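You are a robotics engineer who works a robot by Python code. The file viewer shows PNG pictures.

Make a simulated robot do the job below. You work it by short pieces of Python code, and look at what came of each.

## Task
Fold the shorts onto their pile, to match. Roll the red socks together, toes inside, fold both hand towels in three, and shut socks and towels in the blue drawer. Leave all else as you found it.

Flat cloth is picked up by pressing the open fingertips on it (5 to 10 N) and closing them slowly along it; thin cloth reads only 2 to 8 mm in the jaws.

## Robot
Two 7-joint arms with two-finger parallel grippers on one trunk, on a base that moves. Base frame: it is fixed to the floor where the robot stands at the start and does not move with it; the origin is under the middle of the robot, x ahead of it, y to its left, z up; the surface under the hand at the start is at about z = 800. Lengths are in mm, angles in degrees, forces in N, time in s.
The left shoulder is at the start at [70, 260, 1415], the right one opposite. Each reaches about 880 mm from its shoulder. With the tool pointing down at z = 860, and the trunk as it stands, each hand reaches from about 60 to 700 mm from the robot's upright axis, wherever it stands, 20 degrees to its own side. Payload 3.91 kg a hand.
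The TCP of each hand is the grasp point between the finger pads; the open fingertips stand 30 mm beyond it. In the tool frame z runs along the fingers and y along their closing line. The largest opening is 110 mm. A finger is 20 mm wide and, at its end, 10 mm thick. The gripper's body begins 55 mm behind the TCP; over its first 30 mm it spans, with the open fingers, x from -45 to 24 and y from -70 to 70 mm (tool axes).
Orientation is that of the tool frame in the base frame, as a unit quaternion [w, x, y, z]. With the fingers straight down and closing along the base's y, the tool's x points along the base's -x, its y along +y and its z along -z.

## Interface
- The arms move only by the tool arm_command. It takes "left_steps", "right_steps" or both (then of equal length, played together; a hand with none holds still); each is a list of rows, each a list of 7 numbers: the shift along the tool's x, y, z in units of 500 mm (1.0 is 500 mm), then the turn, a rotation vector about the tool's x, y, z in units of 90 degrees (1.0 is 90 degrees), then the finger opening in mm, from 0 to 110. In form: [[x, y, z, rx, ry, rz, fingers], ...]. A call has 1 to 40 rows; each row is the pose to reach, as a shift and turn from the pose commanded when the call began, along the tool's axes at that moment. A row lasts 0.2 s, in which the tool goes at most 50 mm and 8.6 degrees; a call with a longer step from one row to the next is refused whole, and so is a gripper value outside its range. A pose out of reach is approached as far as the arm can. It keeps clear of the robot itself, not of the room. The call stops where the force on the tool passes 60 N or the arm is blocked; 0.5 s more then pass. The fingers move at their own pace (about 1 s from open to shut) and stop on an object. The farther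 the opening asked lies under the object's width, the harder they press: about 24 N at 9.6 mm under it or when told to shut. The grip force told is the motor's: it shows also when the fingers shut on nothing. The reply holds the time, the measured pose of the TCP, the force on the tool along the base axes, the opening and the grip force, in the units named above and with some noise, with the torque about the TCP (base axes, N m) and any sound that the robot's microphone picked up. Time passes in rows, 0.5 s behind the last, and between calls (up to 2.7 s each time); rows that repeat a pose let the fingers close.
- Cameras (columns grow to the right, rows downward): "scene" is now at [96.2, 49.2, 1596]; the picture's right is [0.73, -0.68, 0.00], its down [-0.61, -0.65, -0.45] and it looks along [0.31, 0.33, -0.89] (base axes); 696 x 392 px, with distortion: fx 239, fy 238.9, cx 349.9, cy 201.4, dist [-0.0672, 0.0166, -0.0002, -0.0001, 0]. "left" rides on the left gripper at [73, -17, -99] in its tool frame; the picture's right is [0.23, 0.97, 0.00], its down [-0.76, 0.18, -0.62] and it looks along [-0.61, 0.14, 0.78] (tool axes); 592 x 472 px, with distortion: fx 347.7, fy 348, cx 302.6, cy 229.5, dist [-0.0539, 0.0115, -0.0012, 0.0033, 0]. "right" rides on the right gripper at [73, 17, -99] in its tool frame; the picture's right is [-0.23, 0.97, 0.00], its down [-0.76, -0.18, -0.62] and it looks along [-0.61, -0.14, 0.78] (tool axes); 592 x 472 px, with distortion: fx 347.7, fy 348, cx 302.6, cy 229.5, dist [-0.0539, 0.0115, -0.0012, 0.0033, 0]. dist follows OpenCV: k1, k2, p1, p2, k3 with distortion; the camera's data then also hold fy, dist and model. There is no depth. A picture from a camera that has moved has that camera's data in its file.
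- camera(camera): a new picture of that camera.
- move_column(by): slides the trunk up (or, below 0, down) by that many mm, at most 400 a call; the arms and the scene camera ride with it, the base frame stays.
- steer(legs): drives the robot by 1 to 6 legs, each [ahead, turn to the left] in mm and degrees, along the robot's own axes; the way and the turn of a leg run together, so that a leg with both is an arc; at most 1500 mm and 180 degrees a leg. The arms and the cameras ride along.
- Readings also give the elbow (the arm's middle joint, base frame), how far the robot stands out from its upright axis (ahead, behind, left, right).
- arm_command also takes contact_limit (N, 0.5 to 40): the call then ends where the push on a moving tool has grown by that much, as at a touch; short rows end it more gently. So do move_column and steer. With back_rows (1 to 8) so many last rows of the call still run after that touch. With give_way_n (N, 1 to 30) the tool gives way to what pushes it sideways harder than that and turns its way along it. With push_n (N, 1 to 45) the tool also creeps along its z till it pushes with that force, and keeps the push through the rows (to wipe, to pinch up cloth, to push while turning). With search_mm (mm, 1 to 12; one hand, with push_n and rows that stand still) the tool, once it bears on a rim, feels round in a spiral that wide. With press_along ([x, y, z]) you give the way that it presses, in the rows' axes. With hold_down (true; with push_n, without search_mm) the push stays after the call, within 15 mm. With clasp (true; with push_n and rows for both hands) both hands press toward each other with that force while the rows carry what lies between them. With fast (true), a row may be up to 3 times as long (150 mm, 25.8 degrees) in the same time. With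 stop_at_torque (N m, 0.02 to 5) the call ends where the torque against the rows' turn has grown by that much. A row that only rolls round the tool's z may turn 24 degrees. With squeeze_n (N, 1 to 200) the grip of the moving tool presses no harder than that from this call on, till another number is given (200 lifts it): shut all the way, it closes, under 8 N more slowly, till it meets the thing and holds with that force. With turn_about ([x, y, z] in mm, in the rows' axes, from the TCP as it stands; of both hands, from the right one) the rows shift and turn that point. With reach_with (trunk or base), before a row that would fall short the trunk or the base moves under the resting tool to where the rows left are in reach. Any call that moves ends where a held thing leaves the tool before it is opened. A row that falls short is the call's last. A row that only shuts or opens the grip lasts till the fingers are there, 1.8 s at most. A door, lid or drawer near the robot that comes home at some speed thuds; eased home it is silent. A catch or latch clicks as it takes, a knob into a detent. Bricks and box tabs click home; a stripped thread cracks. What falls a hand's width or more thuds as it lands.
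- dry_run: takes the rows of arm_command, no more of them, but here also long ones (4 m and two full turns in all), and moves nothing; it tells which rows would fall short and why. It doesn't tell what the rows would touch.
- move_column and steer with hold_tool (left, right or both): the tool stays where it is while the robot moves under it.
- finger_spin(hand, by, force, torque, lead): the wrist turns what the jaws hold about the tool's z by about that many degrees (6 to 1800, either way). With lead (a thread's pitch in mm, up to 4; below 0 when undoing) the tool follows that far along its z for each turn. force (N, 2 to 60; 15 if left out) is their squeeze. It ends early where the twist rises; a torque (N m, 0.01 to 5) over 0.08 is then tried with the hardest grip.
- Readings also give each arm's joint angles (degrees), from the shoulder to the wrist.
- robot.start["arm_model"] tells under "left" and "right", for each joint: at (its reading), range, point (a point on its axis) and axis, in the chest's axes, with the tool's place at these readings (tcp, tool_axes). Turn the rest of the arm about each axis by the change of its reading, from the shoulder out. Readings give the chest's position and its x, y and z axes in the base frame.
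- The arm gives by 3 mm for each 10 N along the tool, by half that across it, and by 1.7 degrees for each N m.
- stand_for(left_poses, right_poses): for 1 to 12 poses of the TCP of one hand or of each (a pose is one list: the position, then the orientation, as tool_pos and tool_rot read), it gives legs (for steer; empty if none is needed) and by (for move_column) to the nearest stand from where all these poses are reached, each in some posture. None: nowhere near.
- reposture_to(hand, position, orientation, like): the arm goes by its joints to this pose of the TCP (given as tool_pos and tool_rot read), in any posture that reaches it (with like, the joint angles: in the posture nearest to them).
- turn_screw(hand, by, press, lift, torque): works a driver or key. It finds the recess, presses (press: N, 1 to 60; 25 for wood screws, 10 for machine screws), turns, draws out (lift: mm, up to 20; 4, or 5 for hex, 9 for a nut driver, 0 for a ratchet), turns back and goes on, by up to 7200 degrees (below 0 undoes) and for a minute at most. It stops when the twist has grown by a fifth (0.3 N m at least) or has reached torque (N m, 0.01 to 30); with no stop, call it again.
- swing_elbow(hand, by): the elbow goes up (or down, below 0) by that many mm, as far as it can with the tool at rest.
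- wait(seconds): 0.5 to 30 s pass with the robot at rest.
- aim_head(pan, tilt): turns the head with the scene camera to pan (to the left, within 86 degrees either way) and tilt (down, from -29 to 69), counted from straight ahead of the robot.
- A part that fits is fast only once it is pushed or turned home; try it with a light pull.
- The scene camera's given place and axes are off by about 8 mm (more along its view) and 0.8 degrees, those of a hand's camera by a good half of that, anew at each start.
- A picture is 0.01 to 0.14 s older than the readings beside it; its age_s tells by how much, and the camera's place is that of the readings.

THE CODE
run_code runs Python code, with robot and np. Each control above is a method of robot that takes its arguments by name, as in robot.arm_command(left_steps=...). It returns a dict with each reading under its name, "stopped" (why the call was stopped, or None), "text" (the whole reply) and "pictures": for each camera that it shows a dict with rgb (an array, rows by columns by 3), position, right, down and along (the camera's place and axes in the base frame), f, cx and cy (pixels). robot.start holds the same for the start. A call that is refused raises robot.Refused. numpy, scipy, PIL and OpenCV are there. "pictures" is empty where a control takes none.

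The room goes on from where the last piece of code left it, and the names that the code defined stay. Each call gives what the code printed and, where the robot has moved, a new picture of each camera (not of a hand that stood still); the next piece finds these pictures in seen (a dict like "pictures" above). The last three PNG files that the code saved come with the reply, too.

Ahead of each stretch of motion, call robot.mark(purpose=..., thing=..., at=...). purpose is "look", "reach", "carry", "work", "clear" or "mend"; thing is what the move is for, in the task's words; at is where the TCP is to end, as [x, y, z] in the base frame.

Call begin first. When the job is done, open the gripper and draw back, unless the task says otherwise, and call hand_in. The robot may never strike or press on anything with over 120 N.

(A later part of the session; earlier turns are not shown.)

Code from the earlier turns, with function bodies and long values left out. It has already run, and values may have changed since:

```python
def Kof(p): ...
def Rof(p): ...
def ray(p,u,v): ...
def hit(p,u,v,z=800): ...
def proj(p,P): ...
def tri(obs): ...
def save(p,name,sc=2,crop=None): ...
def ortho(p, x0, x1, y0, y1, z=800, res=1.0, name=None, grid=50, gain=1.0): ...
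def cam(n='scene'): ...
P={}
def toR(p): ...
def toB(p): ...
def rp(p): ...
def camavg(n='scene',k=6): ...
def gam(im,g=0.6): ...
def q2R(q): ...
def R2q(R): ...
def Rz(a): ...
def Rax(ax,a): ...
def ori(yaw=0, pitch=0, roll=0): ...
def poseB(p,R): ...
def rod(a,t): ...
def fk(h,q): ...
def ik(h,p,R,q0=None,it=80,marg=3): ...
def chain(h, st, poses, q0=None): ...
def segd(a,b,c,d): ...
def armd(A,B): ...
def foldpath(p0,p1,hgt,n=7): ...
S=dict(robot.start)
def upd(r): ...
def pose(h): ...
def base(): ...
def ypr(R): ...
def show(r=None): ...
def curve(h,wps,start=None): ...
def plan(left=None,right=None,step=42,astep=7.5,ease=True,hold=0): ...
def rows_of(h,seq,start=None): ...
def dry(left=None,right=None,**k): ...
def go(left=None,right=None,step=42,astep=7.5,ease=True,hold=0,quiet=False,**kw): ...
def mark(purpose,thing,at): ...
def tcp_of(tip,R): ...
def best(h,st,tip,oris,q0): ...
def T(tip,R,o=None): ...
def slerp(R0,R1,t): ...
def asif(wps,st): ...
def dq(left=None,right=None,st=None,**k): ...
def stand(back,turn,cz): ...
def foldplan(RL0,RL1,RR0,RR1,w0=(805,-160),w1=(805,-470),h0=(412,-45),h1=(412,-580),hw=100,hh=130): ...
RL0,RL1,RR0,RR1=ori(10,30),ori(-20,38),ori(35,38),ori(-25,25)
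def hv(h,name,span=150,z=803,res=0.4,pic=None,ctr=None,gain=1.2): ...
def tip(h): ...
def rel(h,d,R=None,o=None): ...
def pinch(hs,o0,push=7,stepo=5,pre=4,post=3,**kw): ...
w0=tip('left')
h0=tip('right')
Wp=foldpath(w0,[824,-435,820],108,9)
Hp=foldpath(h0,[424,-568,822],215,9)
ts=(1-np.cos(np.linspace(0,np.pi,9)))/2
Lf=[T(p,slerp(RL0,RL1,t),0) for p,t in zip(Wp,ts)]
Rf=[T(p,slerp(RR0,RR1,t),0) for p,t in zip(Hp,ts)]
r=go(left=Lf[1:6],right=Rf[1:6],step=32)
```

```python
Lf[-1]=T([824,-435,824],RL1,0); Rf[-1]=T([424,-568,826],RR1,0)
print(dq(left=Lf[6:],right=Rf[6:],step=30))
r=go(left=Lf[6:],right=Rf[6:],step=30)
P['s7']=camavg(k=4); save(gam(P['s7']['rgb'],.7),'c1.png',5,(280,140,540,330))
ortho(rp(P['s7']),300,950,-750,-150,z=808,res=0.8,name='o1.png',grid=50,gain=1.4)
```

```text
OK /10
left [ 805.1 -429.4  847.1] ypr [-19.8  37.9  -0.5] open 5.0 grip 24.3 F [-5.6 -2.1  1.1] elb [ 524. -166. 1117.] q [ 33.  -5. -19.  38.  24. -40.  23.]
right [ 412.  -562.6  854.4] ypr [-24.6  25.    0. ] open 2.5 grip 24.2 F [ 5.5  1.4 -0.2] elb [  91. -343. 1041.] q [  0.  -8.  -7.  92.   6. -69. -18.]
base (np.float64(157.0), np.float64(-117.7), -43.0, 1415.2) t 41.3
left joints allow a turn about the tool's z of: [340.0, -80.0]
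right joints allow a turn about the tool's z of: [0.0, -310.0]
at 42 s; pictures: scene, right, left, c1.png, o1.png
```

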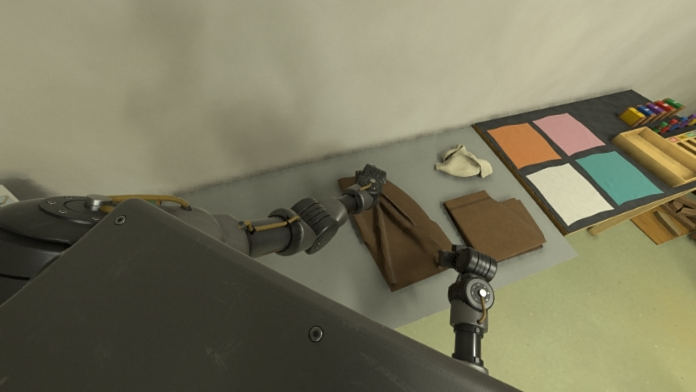

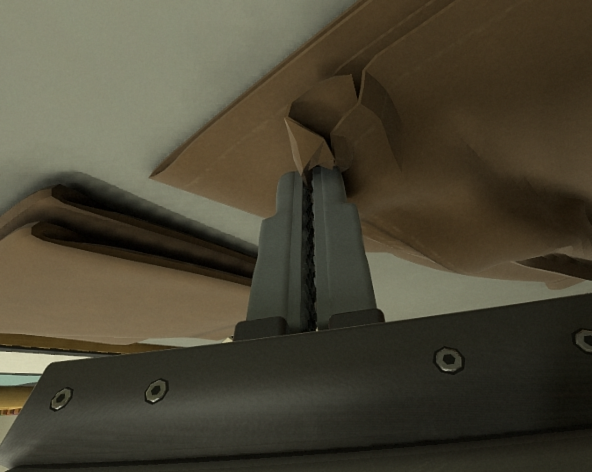

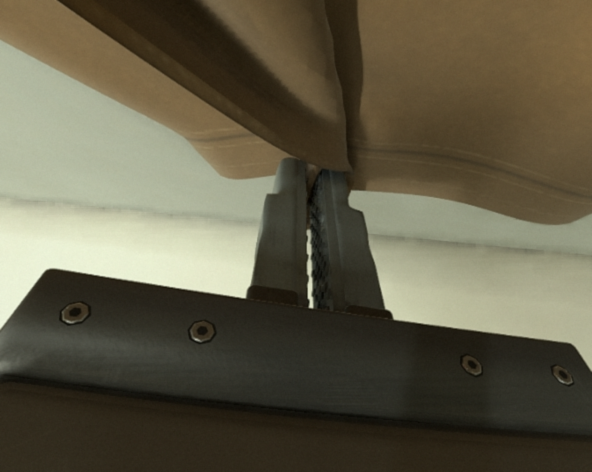

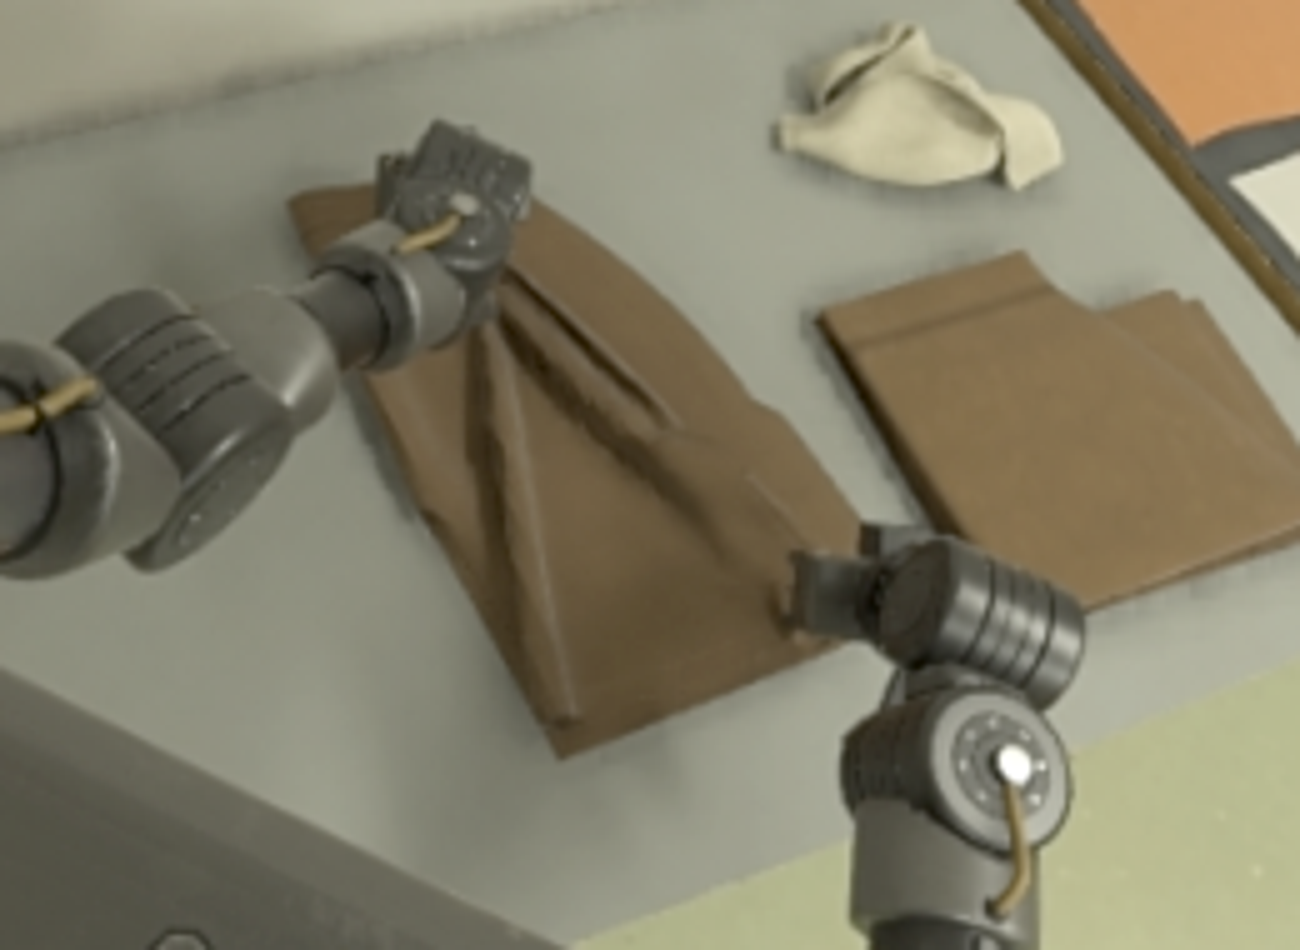

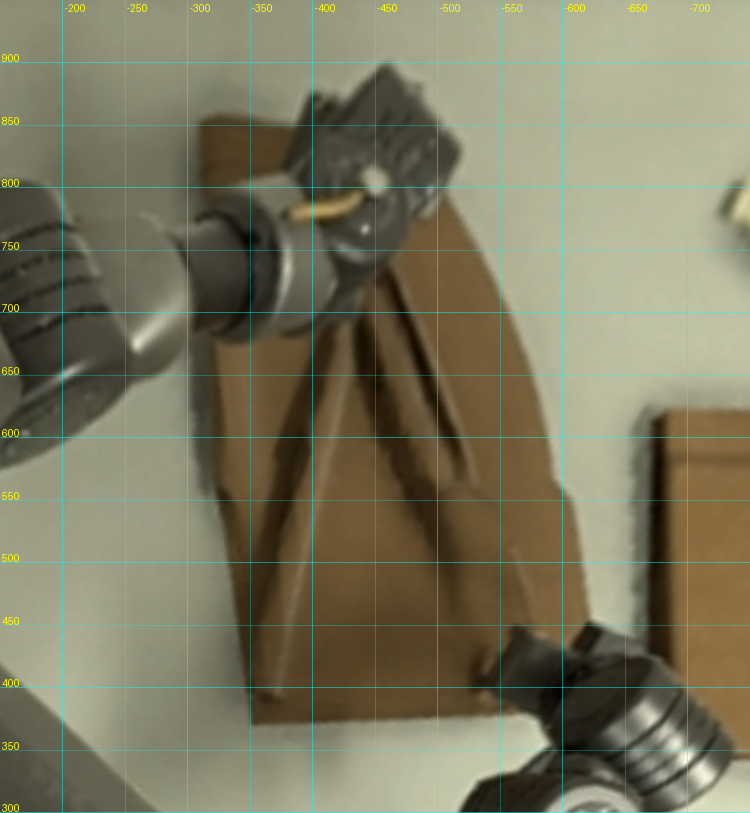

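```python
def hz(h,name,sc=2.4,rows=340,g=0.65,pic=None):
    p=pic or camavg(h,3); im=gam(p['rgb'],g)[:rows][::-1,::-1]; save(np.ascontiguousarray(im),name,sc); return p
hz('left','c1.png'); hz('right','c2.png');
```

```text
at 42 s; pictures: c1.png, c2.png
```

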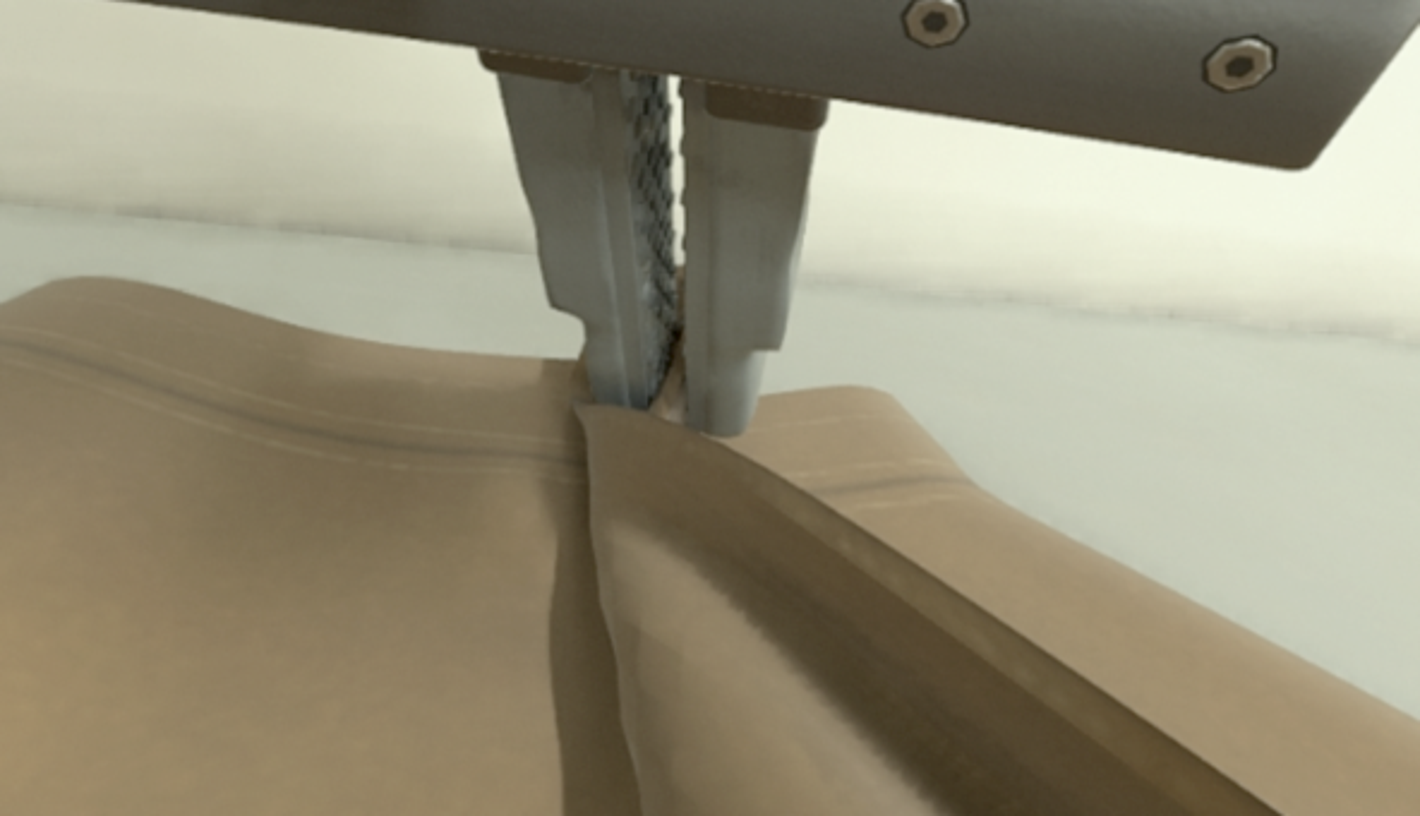

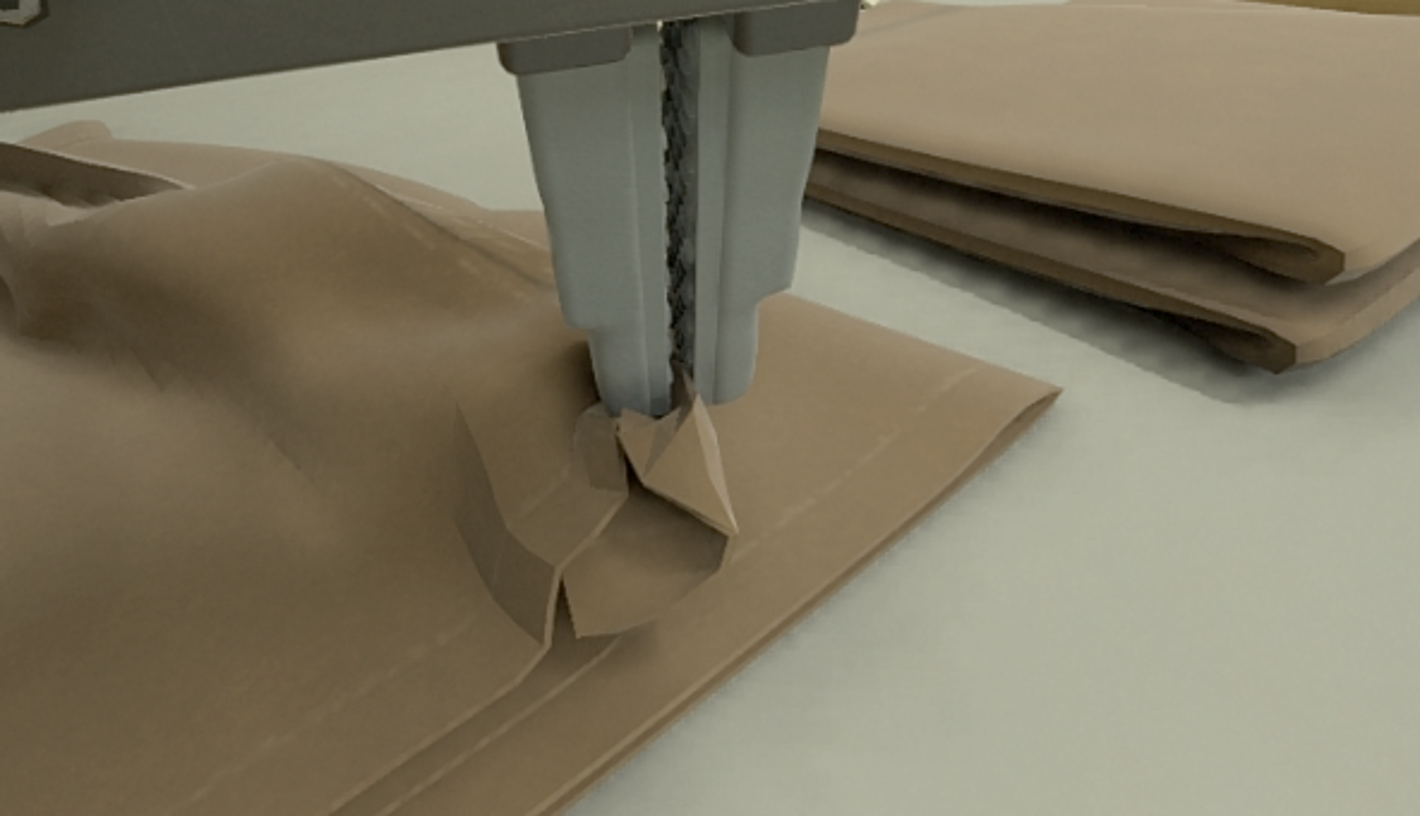

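```python
RL1=ori(-28,38)
Lw=[T([812,-464,824],RL1,0)]; Rw=[T([416,-600,826],RR1,0)]
t=dq(left=Lw,right=Rw,step=12); print(t)
if t.startswith('OK'):
    mark('work','shorts',Lw[0][0])
    r=go(left=Lw,right=Rw,step=12)
    P['s7']=camavg(k=4)
    ortho(rp(P['s7']),300,950,-750,-150,z=808,res=0.8,name='o1.png',grid=50,gain=1.4)
    hz('left','c1.png',2); hz('right','c2.png',2);
```

```text
OK /4
left [ 796.  -455.4  847.5] ypr [-27.8  38.1  -0. ] open 5.0 grip 23.5 F [-5.9 -1.7  0.2] elb [ 527. -173. 1124.] q [ 35.  -5. -20.  36.  18. -37.  21.]
right [ 404.3 -594.   853.2] ypr [-25.2  25.    0.2] open 2.5 grip 23.9 F [ 5.9  2.5 -0.5] elb [ 102. -351. 1043.] q [  3.  -8.   0.  90.   0. -69. -20.]
base (np.float64(157.0), np.float64(-117.7), -43.0, 1415.2) t 42.9
left joints allow a turn about the tool's z of: [340.0, -80.0]
right joints allow a turn about the tool's z of: [0.0, -310.0]
at 43 s; pictures: scene, right, left, o1.png, c1.png, c2.png
```

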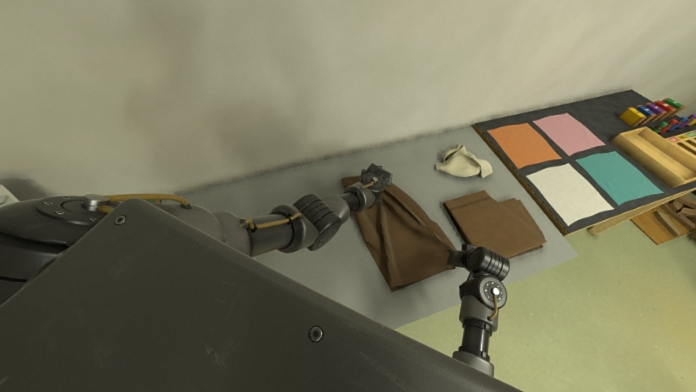

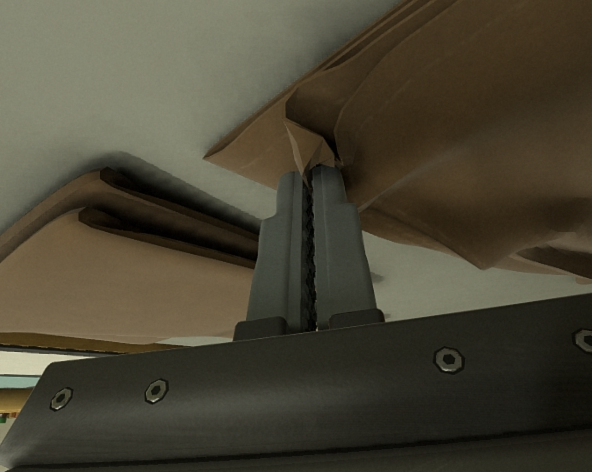

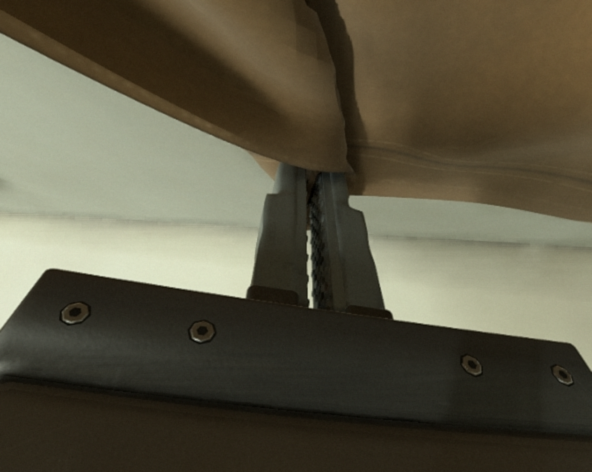

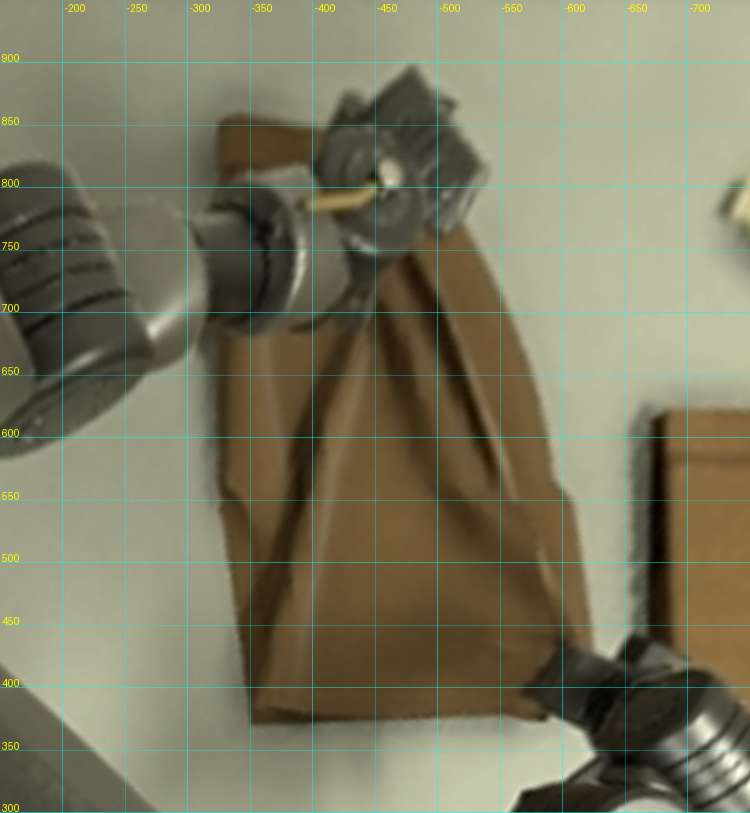

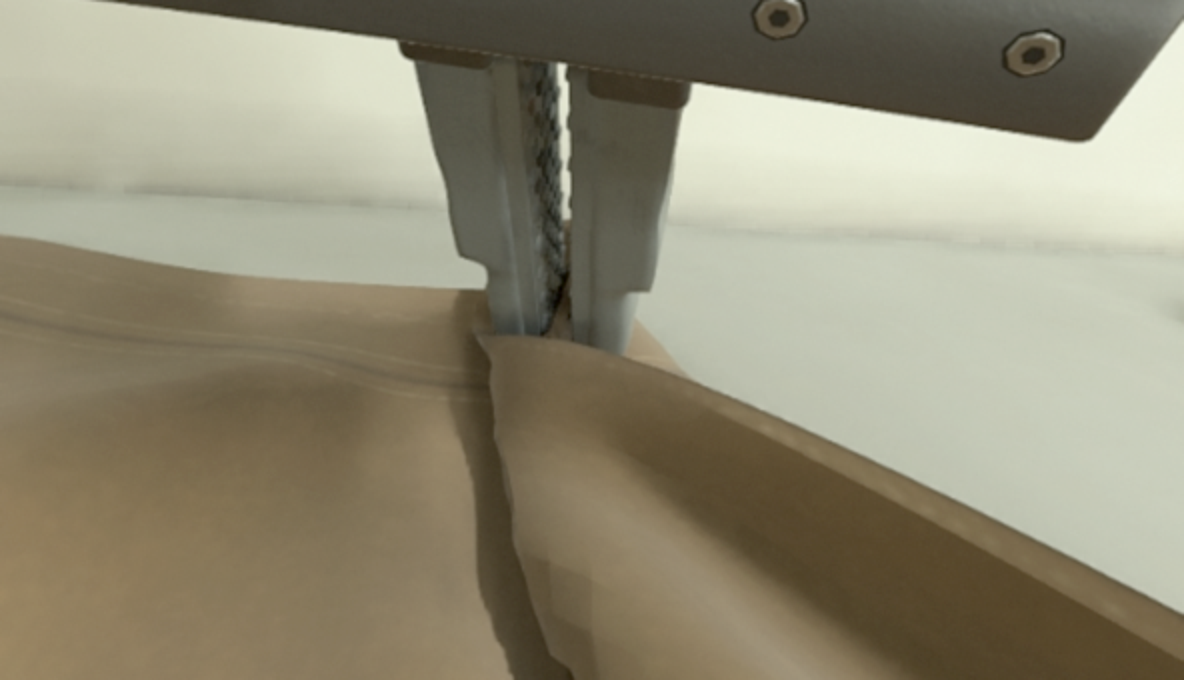

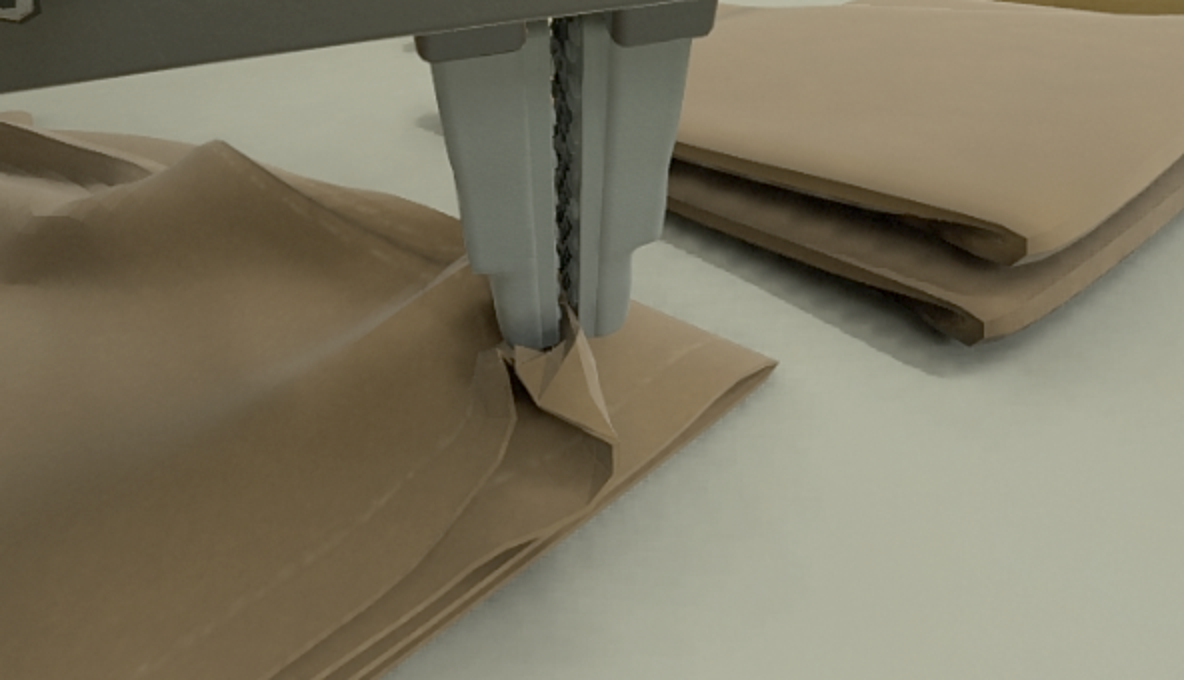

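```python
mark('clear','shorts',pose('left')[0]+[-30,0,80])
r=go(left=[rel('left',[-3,4,0],o=0),rel('left',[-4,2,2],o=36),rel('left',[-8,-6,25],o=44),rel('left',[-60,20,90],o=50)],
     right=[rel('right',[3,2,0],o=0),rel('right',[3,0,2],o=36),rel('right',[0,-12,25],o=44),rel('right',[-50,-30,90],o=50)],step=12,ease=False)
P['s7']=camavg(k=4)
ortho(rp(P['s7']),300,950,-750,-150,z=808,res=0.8,name='o1.png',grid=50,gain=1.4)
hz('left','c1.png',2); hz('right','c2.png',2);
```

```text
left [ 738.2 -434.   937.2] ypr [-28.3  38.2   0.5] open 51.2 grip 0.0 F [0.  0.3 0.1] elb [ 503. -110. 1080.] q [ 24.  -0. -32.  74.  36. -64.  11.]
right [ 361.  -622.6  937. ] ypr [-25.3  24.9  -0.4] open 50.2 grip 0.1 F [-0.  -0.1 -0.6] elb [ 119. -364. 1046.] q [  6. -10.  21. 105. -52. -86.  13.]
base (np.float64(157.0), np.float64(-117.7), -43.0, 1415.0) t 47.1
right hand out of reach, approached as far as the arm can: row 11 (row 11: the arm would meet the robot's body; short by 10.0 mm and 0.0 degrees)
left joints allow a turn about the tool's z of: [360.0, -30.0]
right joints allow a turn about the tool's z of: [0.0, -220.0]
at 47 s; pictures: scene, right, left, o1.png, c1.png, c2.png
```

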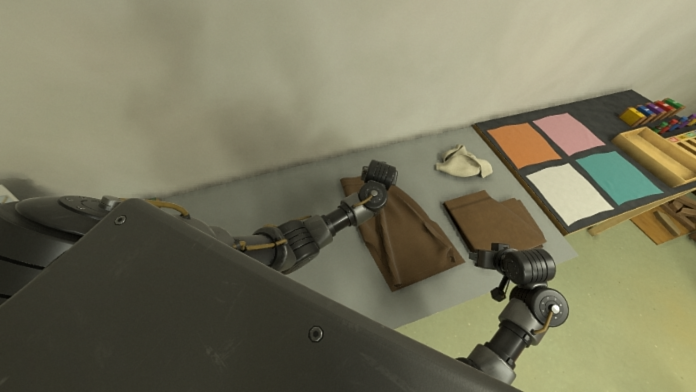

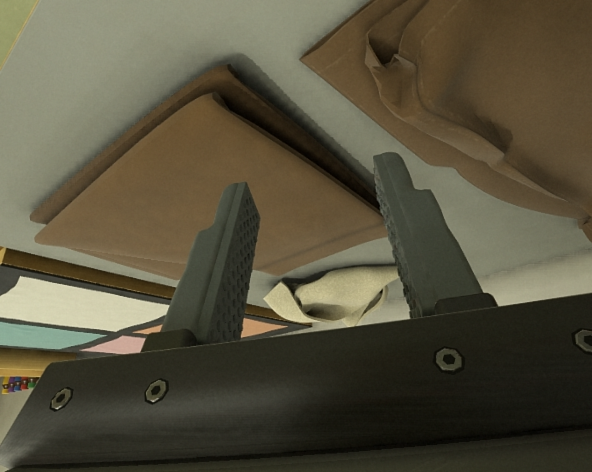

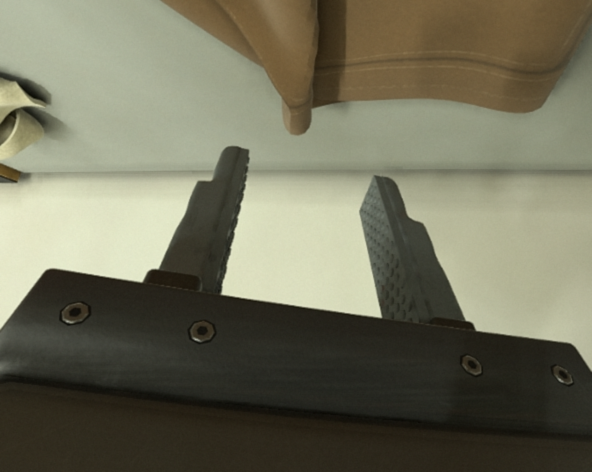

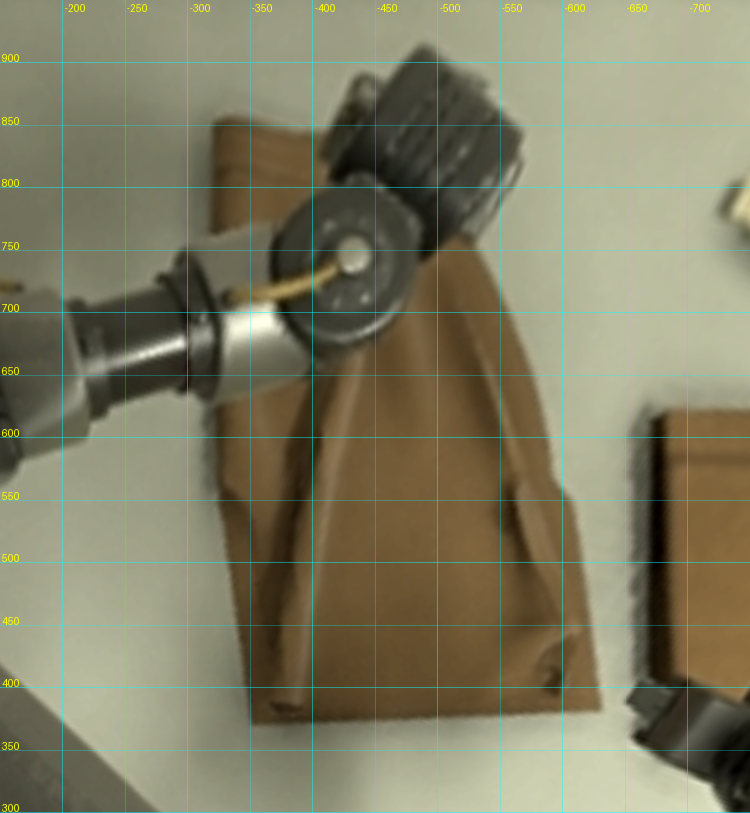

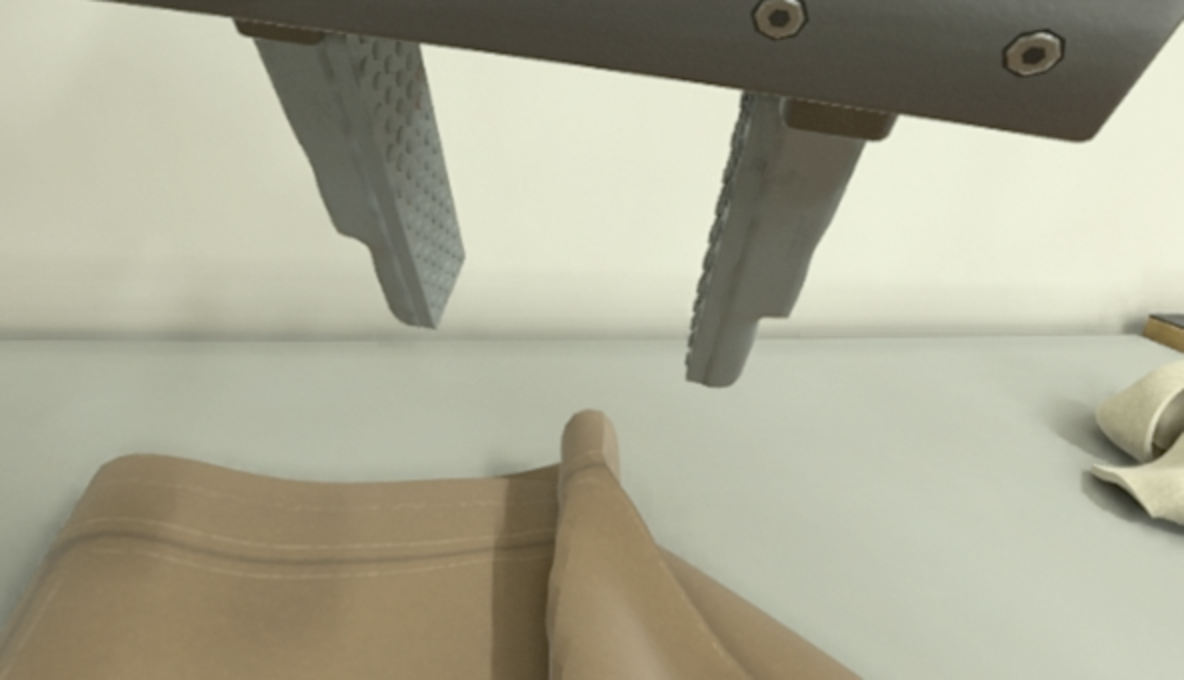

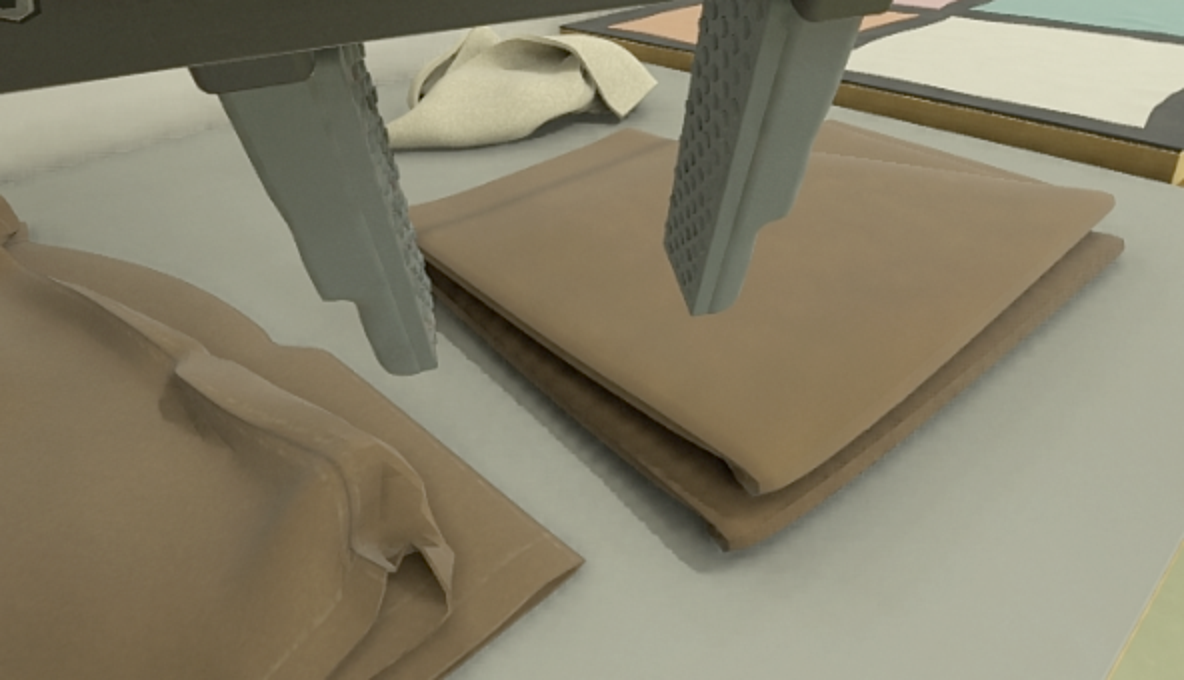

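```python
pl_=rp(camavg('left',3)); pr_=rp(camavg('right',3))
ortho(pl_,680,920,-600,-280,z=810,res=0.4,name='c1.png',grid=20,gain=1.4)
ortho(pr_,330,850,-760,-400,z=810,res=0.6,name='c2.png',grid=20,gain=1.4)
for y in(0,-10,-20):
    R=ori(y,33); a=np.array([818,-425,811.])
    print(y,dq(left=[T(a+[-10,0,30],R,0),T(a,R,0),T(a-50*R[:,1],R,100)]))
```

```text
0 left hand : row 6, 7 (row 6: the arm is stretched; short by 25.0 mm and 0.0 degrees; the last pose is in reach with the trunk moved by -200.0 mm) /7
-10 left hand : row 5, 6 (row 5: the arm is stretched; short by 8.0 mm and 0.0 degrees; the last pose is in reach with the trunk moved by -150.0 mm) /6
-20 OK /6
at 47 s; pictures: scene, c1.png, c2.png
```

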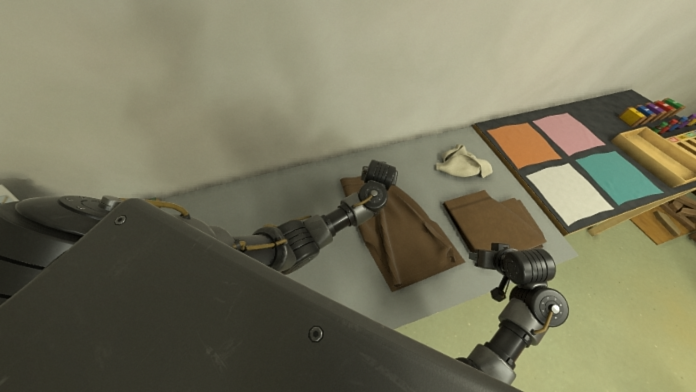

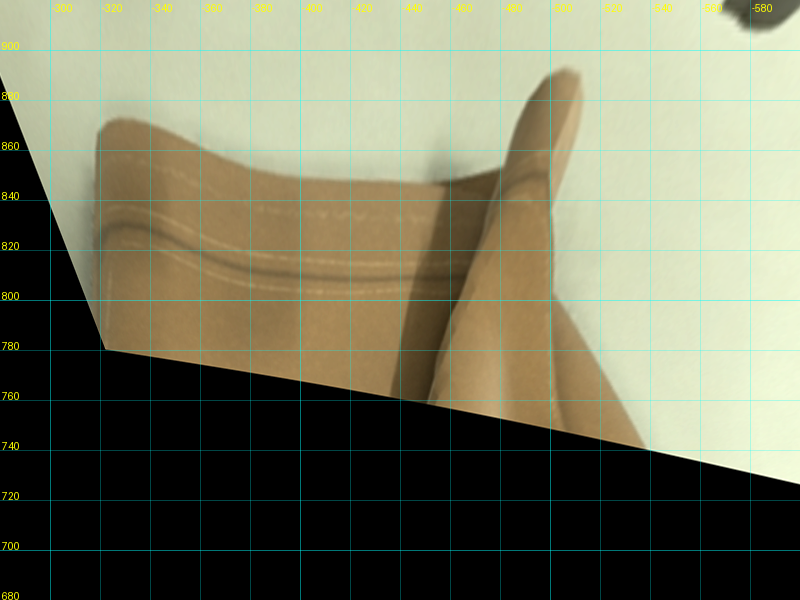

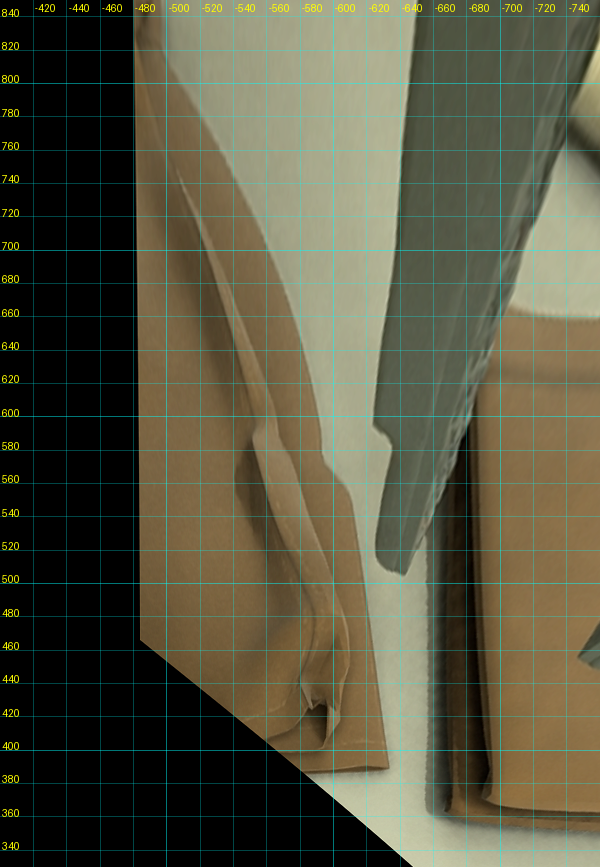

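```python
def stroke(h,d,o0,o1,n,push=5,pre=2,**kw):
    p,R=pose(h); al=R.T@np.array([0,0,-1.]); dl=R.T@np.array(d,float)/500
    rows=[[0,0,0,0,0,0,float(o0)]]*pre+[[*map(float,dl*k/n),0,0,0,float(o0+(o1-o0)*k/n)] for k in range(1,n+1)]
    r=upd(robot.arm_command(**{h+'_steps':rows},push_n=push,press_along=[float(x) for x in al],**kw)); S[h+'_cmd_open']=o1
    show(r); print(tip(h)); return r
R=ori(-18,33); a=np.array([830,-428,811.])
mark('work','shorts',tcp_of(a,R))
r=go(left=[T(a+[-25,0,45],R,14),T(a+[0,0,12],R,14)],quiet=True)
r=go(left=[rel('left',[0,0,-18])],step=8,ease=False,contact_limit=2.5,quiet=True); print(tip('left'))
r=stroke('left',-30*R[:,1],14,100,9,push=4)
hz('left','c1.png',2);
```

```text
STOPPED: stopped in row 3 (left hand): the force on the tool changed by as much as was asked; the commanded pose now lies on the row's line, as far along as the tool got
left [ 814.8 -423.3  837.5] ypr [-18.3  33.    0.1] open 14.3 grip 0.0 F [0.2 0.7 2. ] elb [ 540. -181. 1136.] q [ 38.  -5. -17.  30.  21. -41.  25.]
right [ 360.8 -622.9  936.8] ypr [-25.3  24.9  -0.4] open 50.2 grip 0.1 F [ 0.2 -0.6 -0.2] elb [ 119. -364. 1046.] q [  6. -10.  21. 105. -52. -86.  13.]
base (np.float64(157.0), np.float64(-117.7), -43.0, 1414.9) t 49.8
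left joints allow a turn about the tool's z of: [340.0, -220.0]
stopped in row 3 (left hand): the force on the tool changed by as much as was asked; the commanded pose now lies on the row's line, as far along as the tool got
[ 830.3 -428.4  812.3]
left [ 805.4 -451.2  836.2] ypr [-18.4  32.9   0.5] open 99.9 grip 0.2 F [0.2 2.  3.8] elb [ 553. -227. 1181.] q [ 48.  -8. -26.  10.  14. -34.  40.]
right [ 360.8 -622.6  937.4] ypr [-25.3  24.9  -0.4] open 50.2 grip 0.1 F [ 0.4 -0.7 -0.6] elb [ 126. -362. 1044.] q [  7. -11.  22. 105. -53. -87.  12.]
base (np.float64(157.0), np.float64(-117.7), -43.0, 1411.3) t 52.6
left joints allow a turn about the tool's z of: [250.0, -120.0]
[ 821. -456.  811.]
at 53 s; pictures: scene, left, c1.png
```

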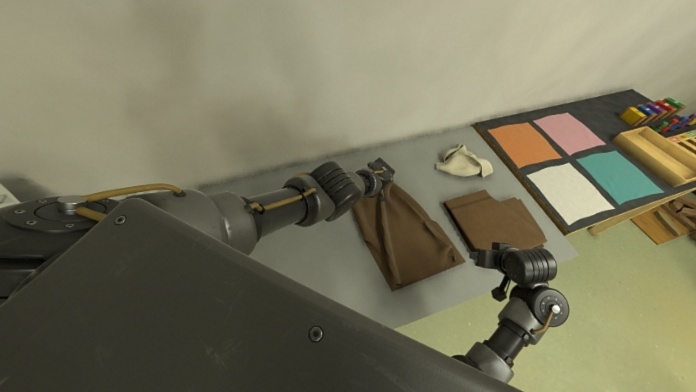

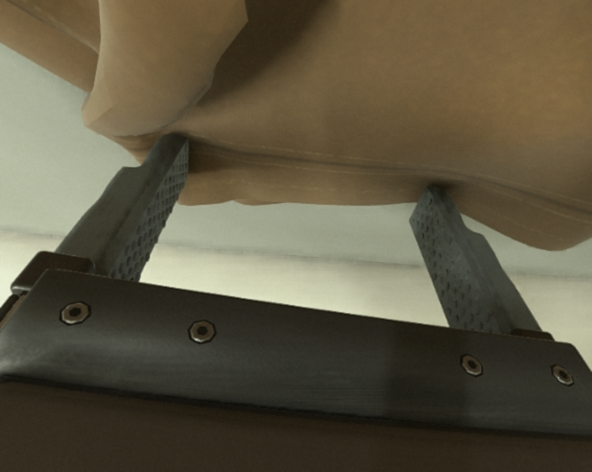

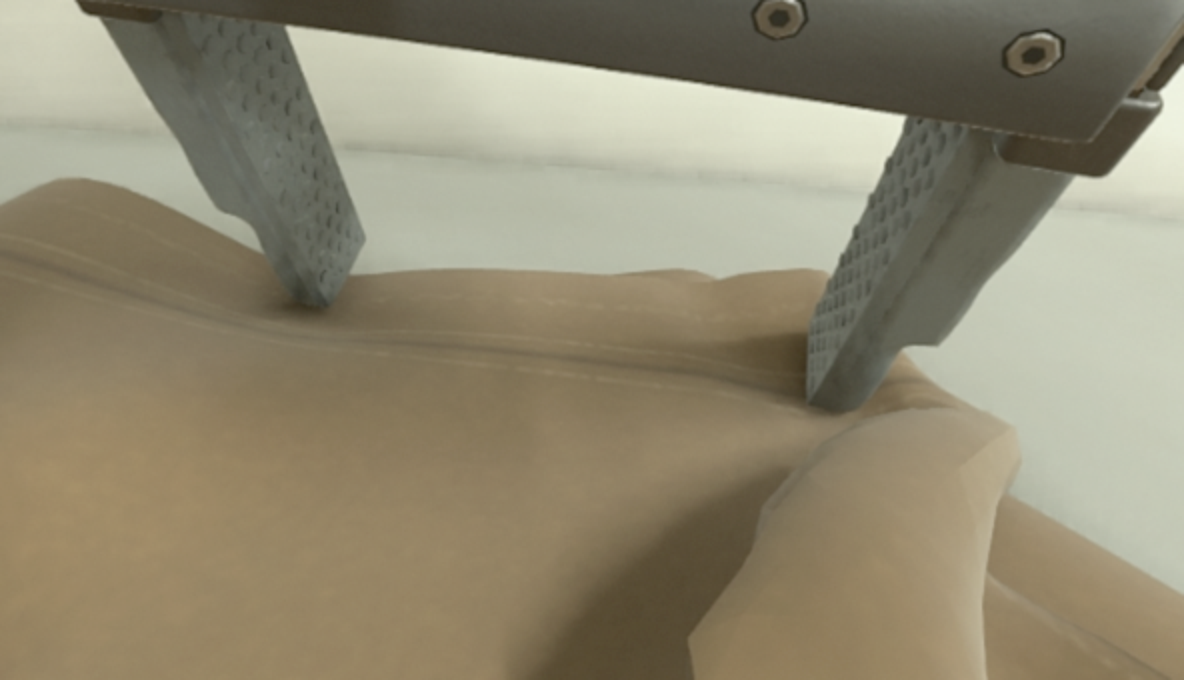

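```python
R=ori(-10,15)
mark('work','shorts',tcp_of([715,-400,860],R))
r=go(left=[rel('left',[-8,3,35],o=100),T([715,-400,865],R,14)])
P['s7']=camavg(k=4)
ortho(rp(P['s7']),300,950,-750,-150,z=808,res=0.8,name='o1.png',grid=50,gain=1.4)
hz('left','c1.png',2); hz('right','c2.png',2);
```

```text
left [ 706.9 -399.2  892.5] ypr [-9.8 15.2 -0.3] open 14.4 grip 0.0 F [-0.3  0.1  0. ] elb [ 484. -163. 1096.] q [ 28.  -9. -21.  63.  54. -78.   1.]
right [ 361.2 -623.   936.7] ypr [-25.2  24.7  -0.4] open 50.2 grip 0.0 F [-0.2 -0.8 -0.5] elb [ 126. -362. 1044.] q [  7. -11.  22. 105. -53. -87.  12.]
base (np.float64(157.0), np.float64(-117.7), -43.0, 1411.1) t 54.2
left joints allow a turn about the tool's z of: [360.0, -20.0]
at 54 s; pictures: scene, left, o1.png, c1.png, c2.png
```

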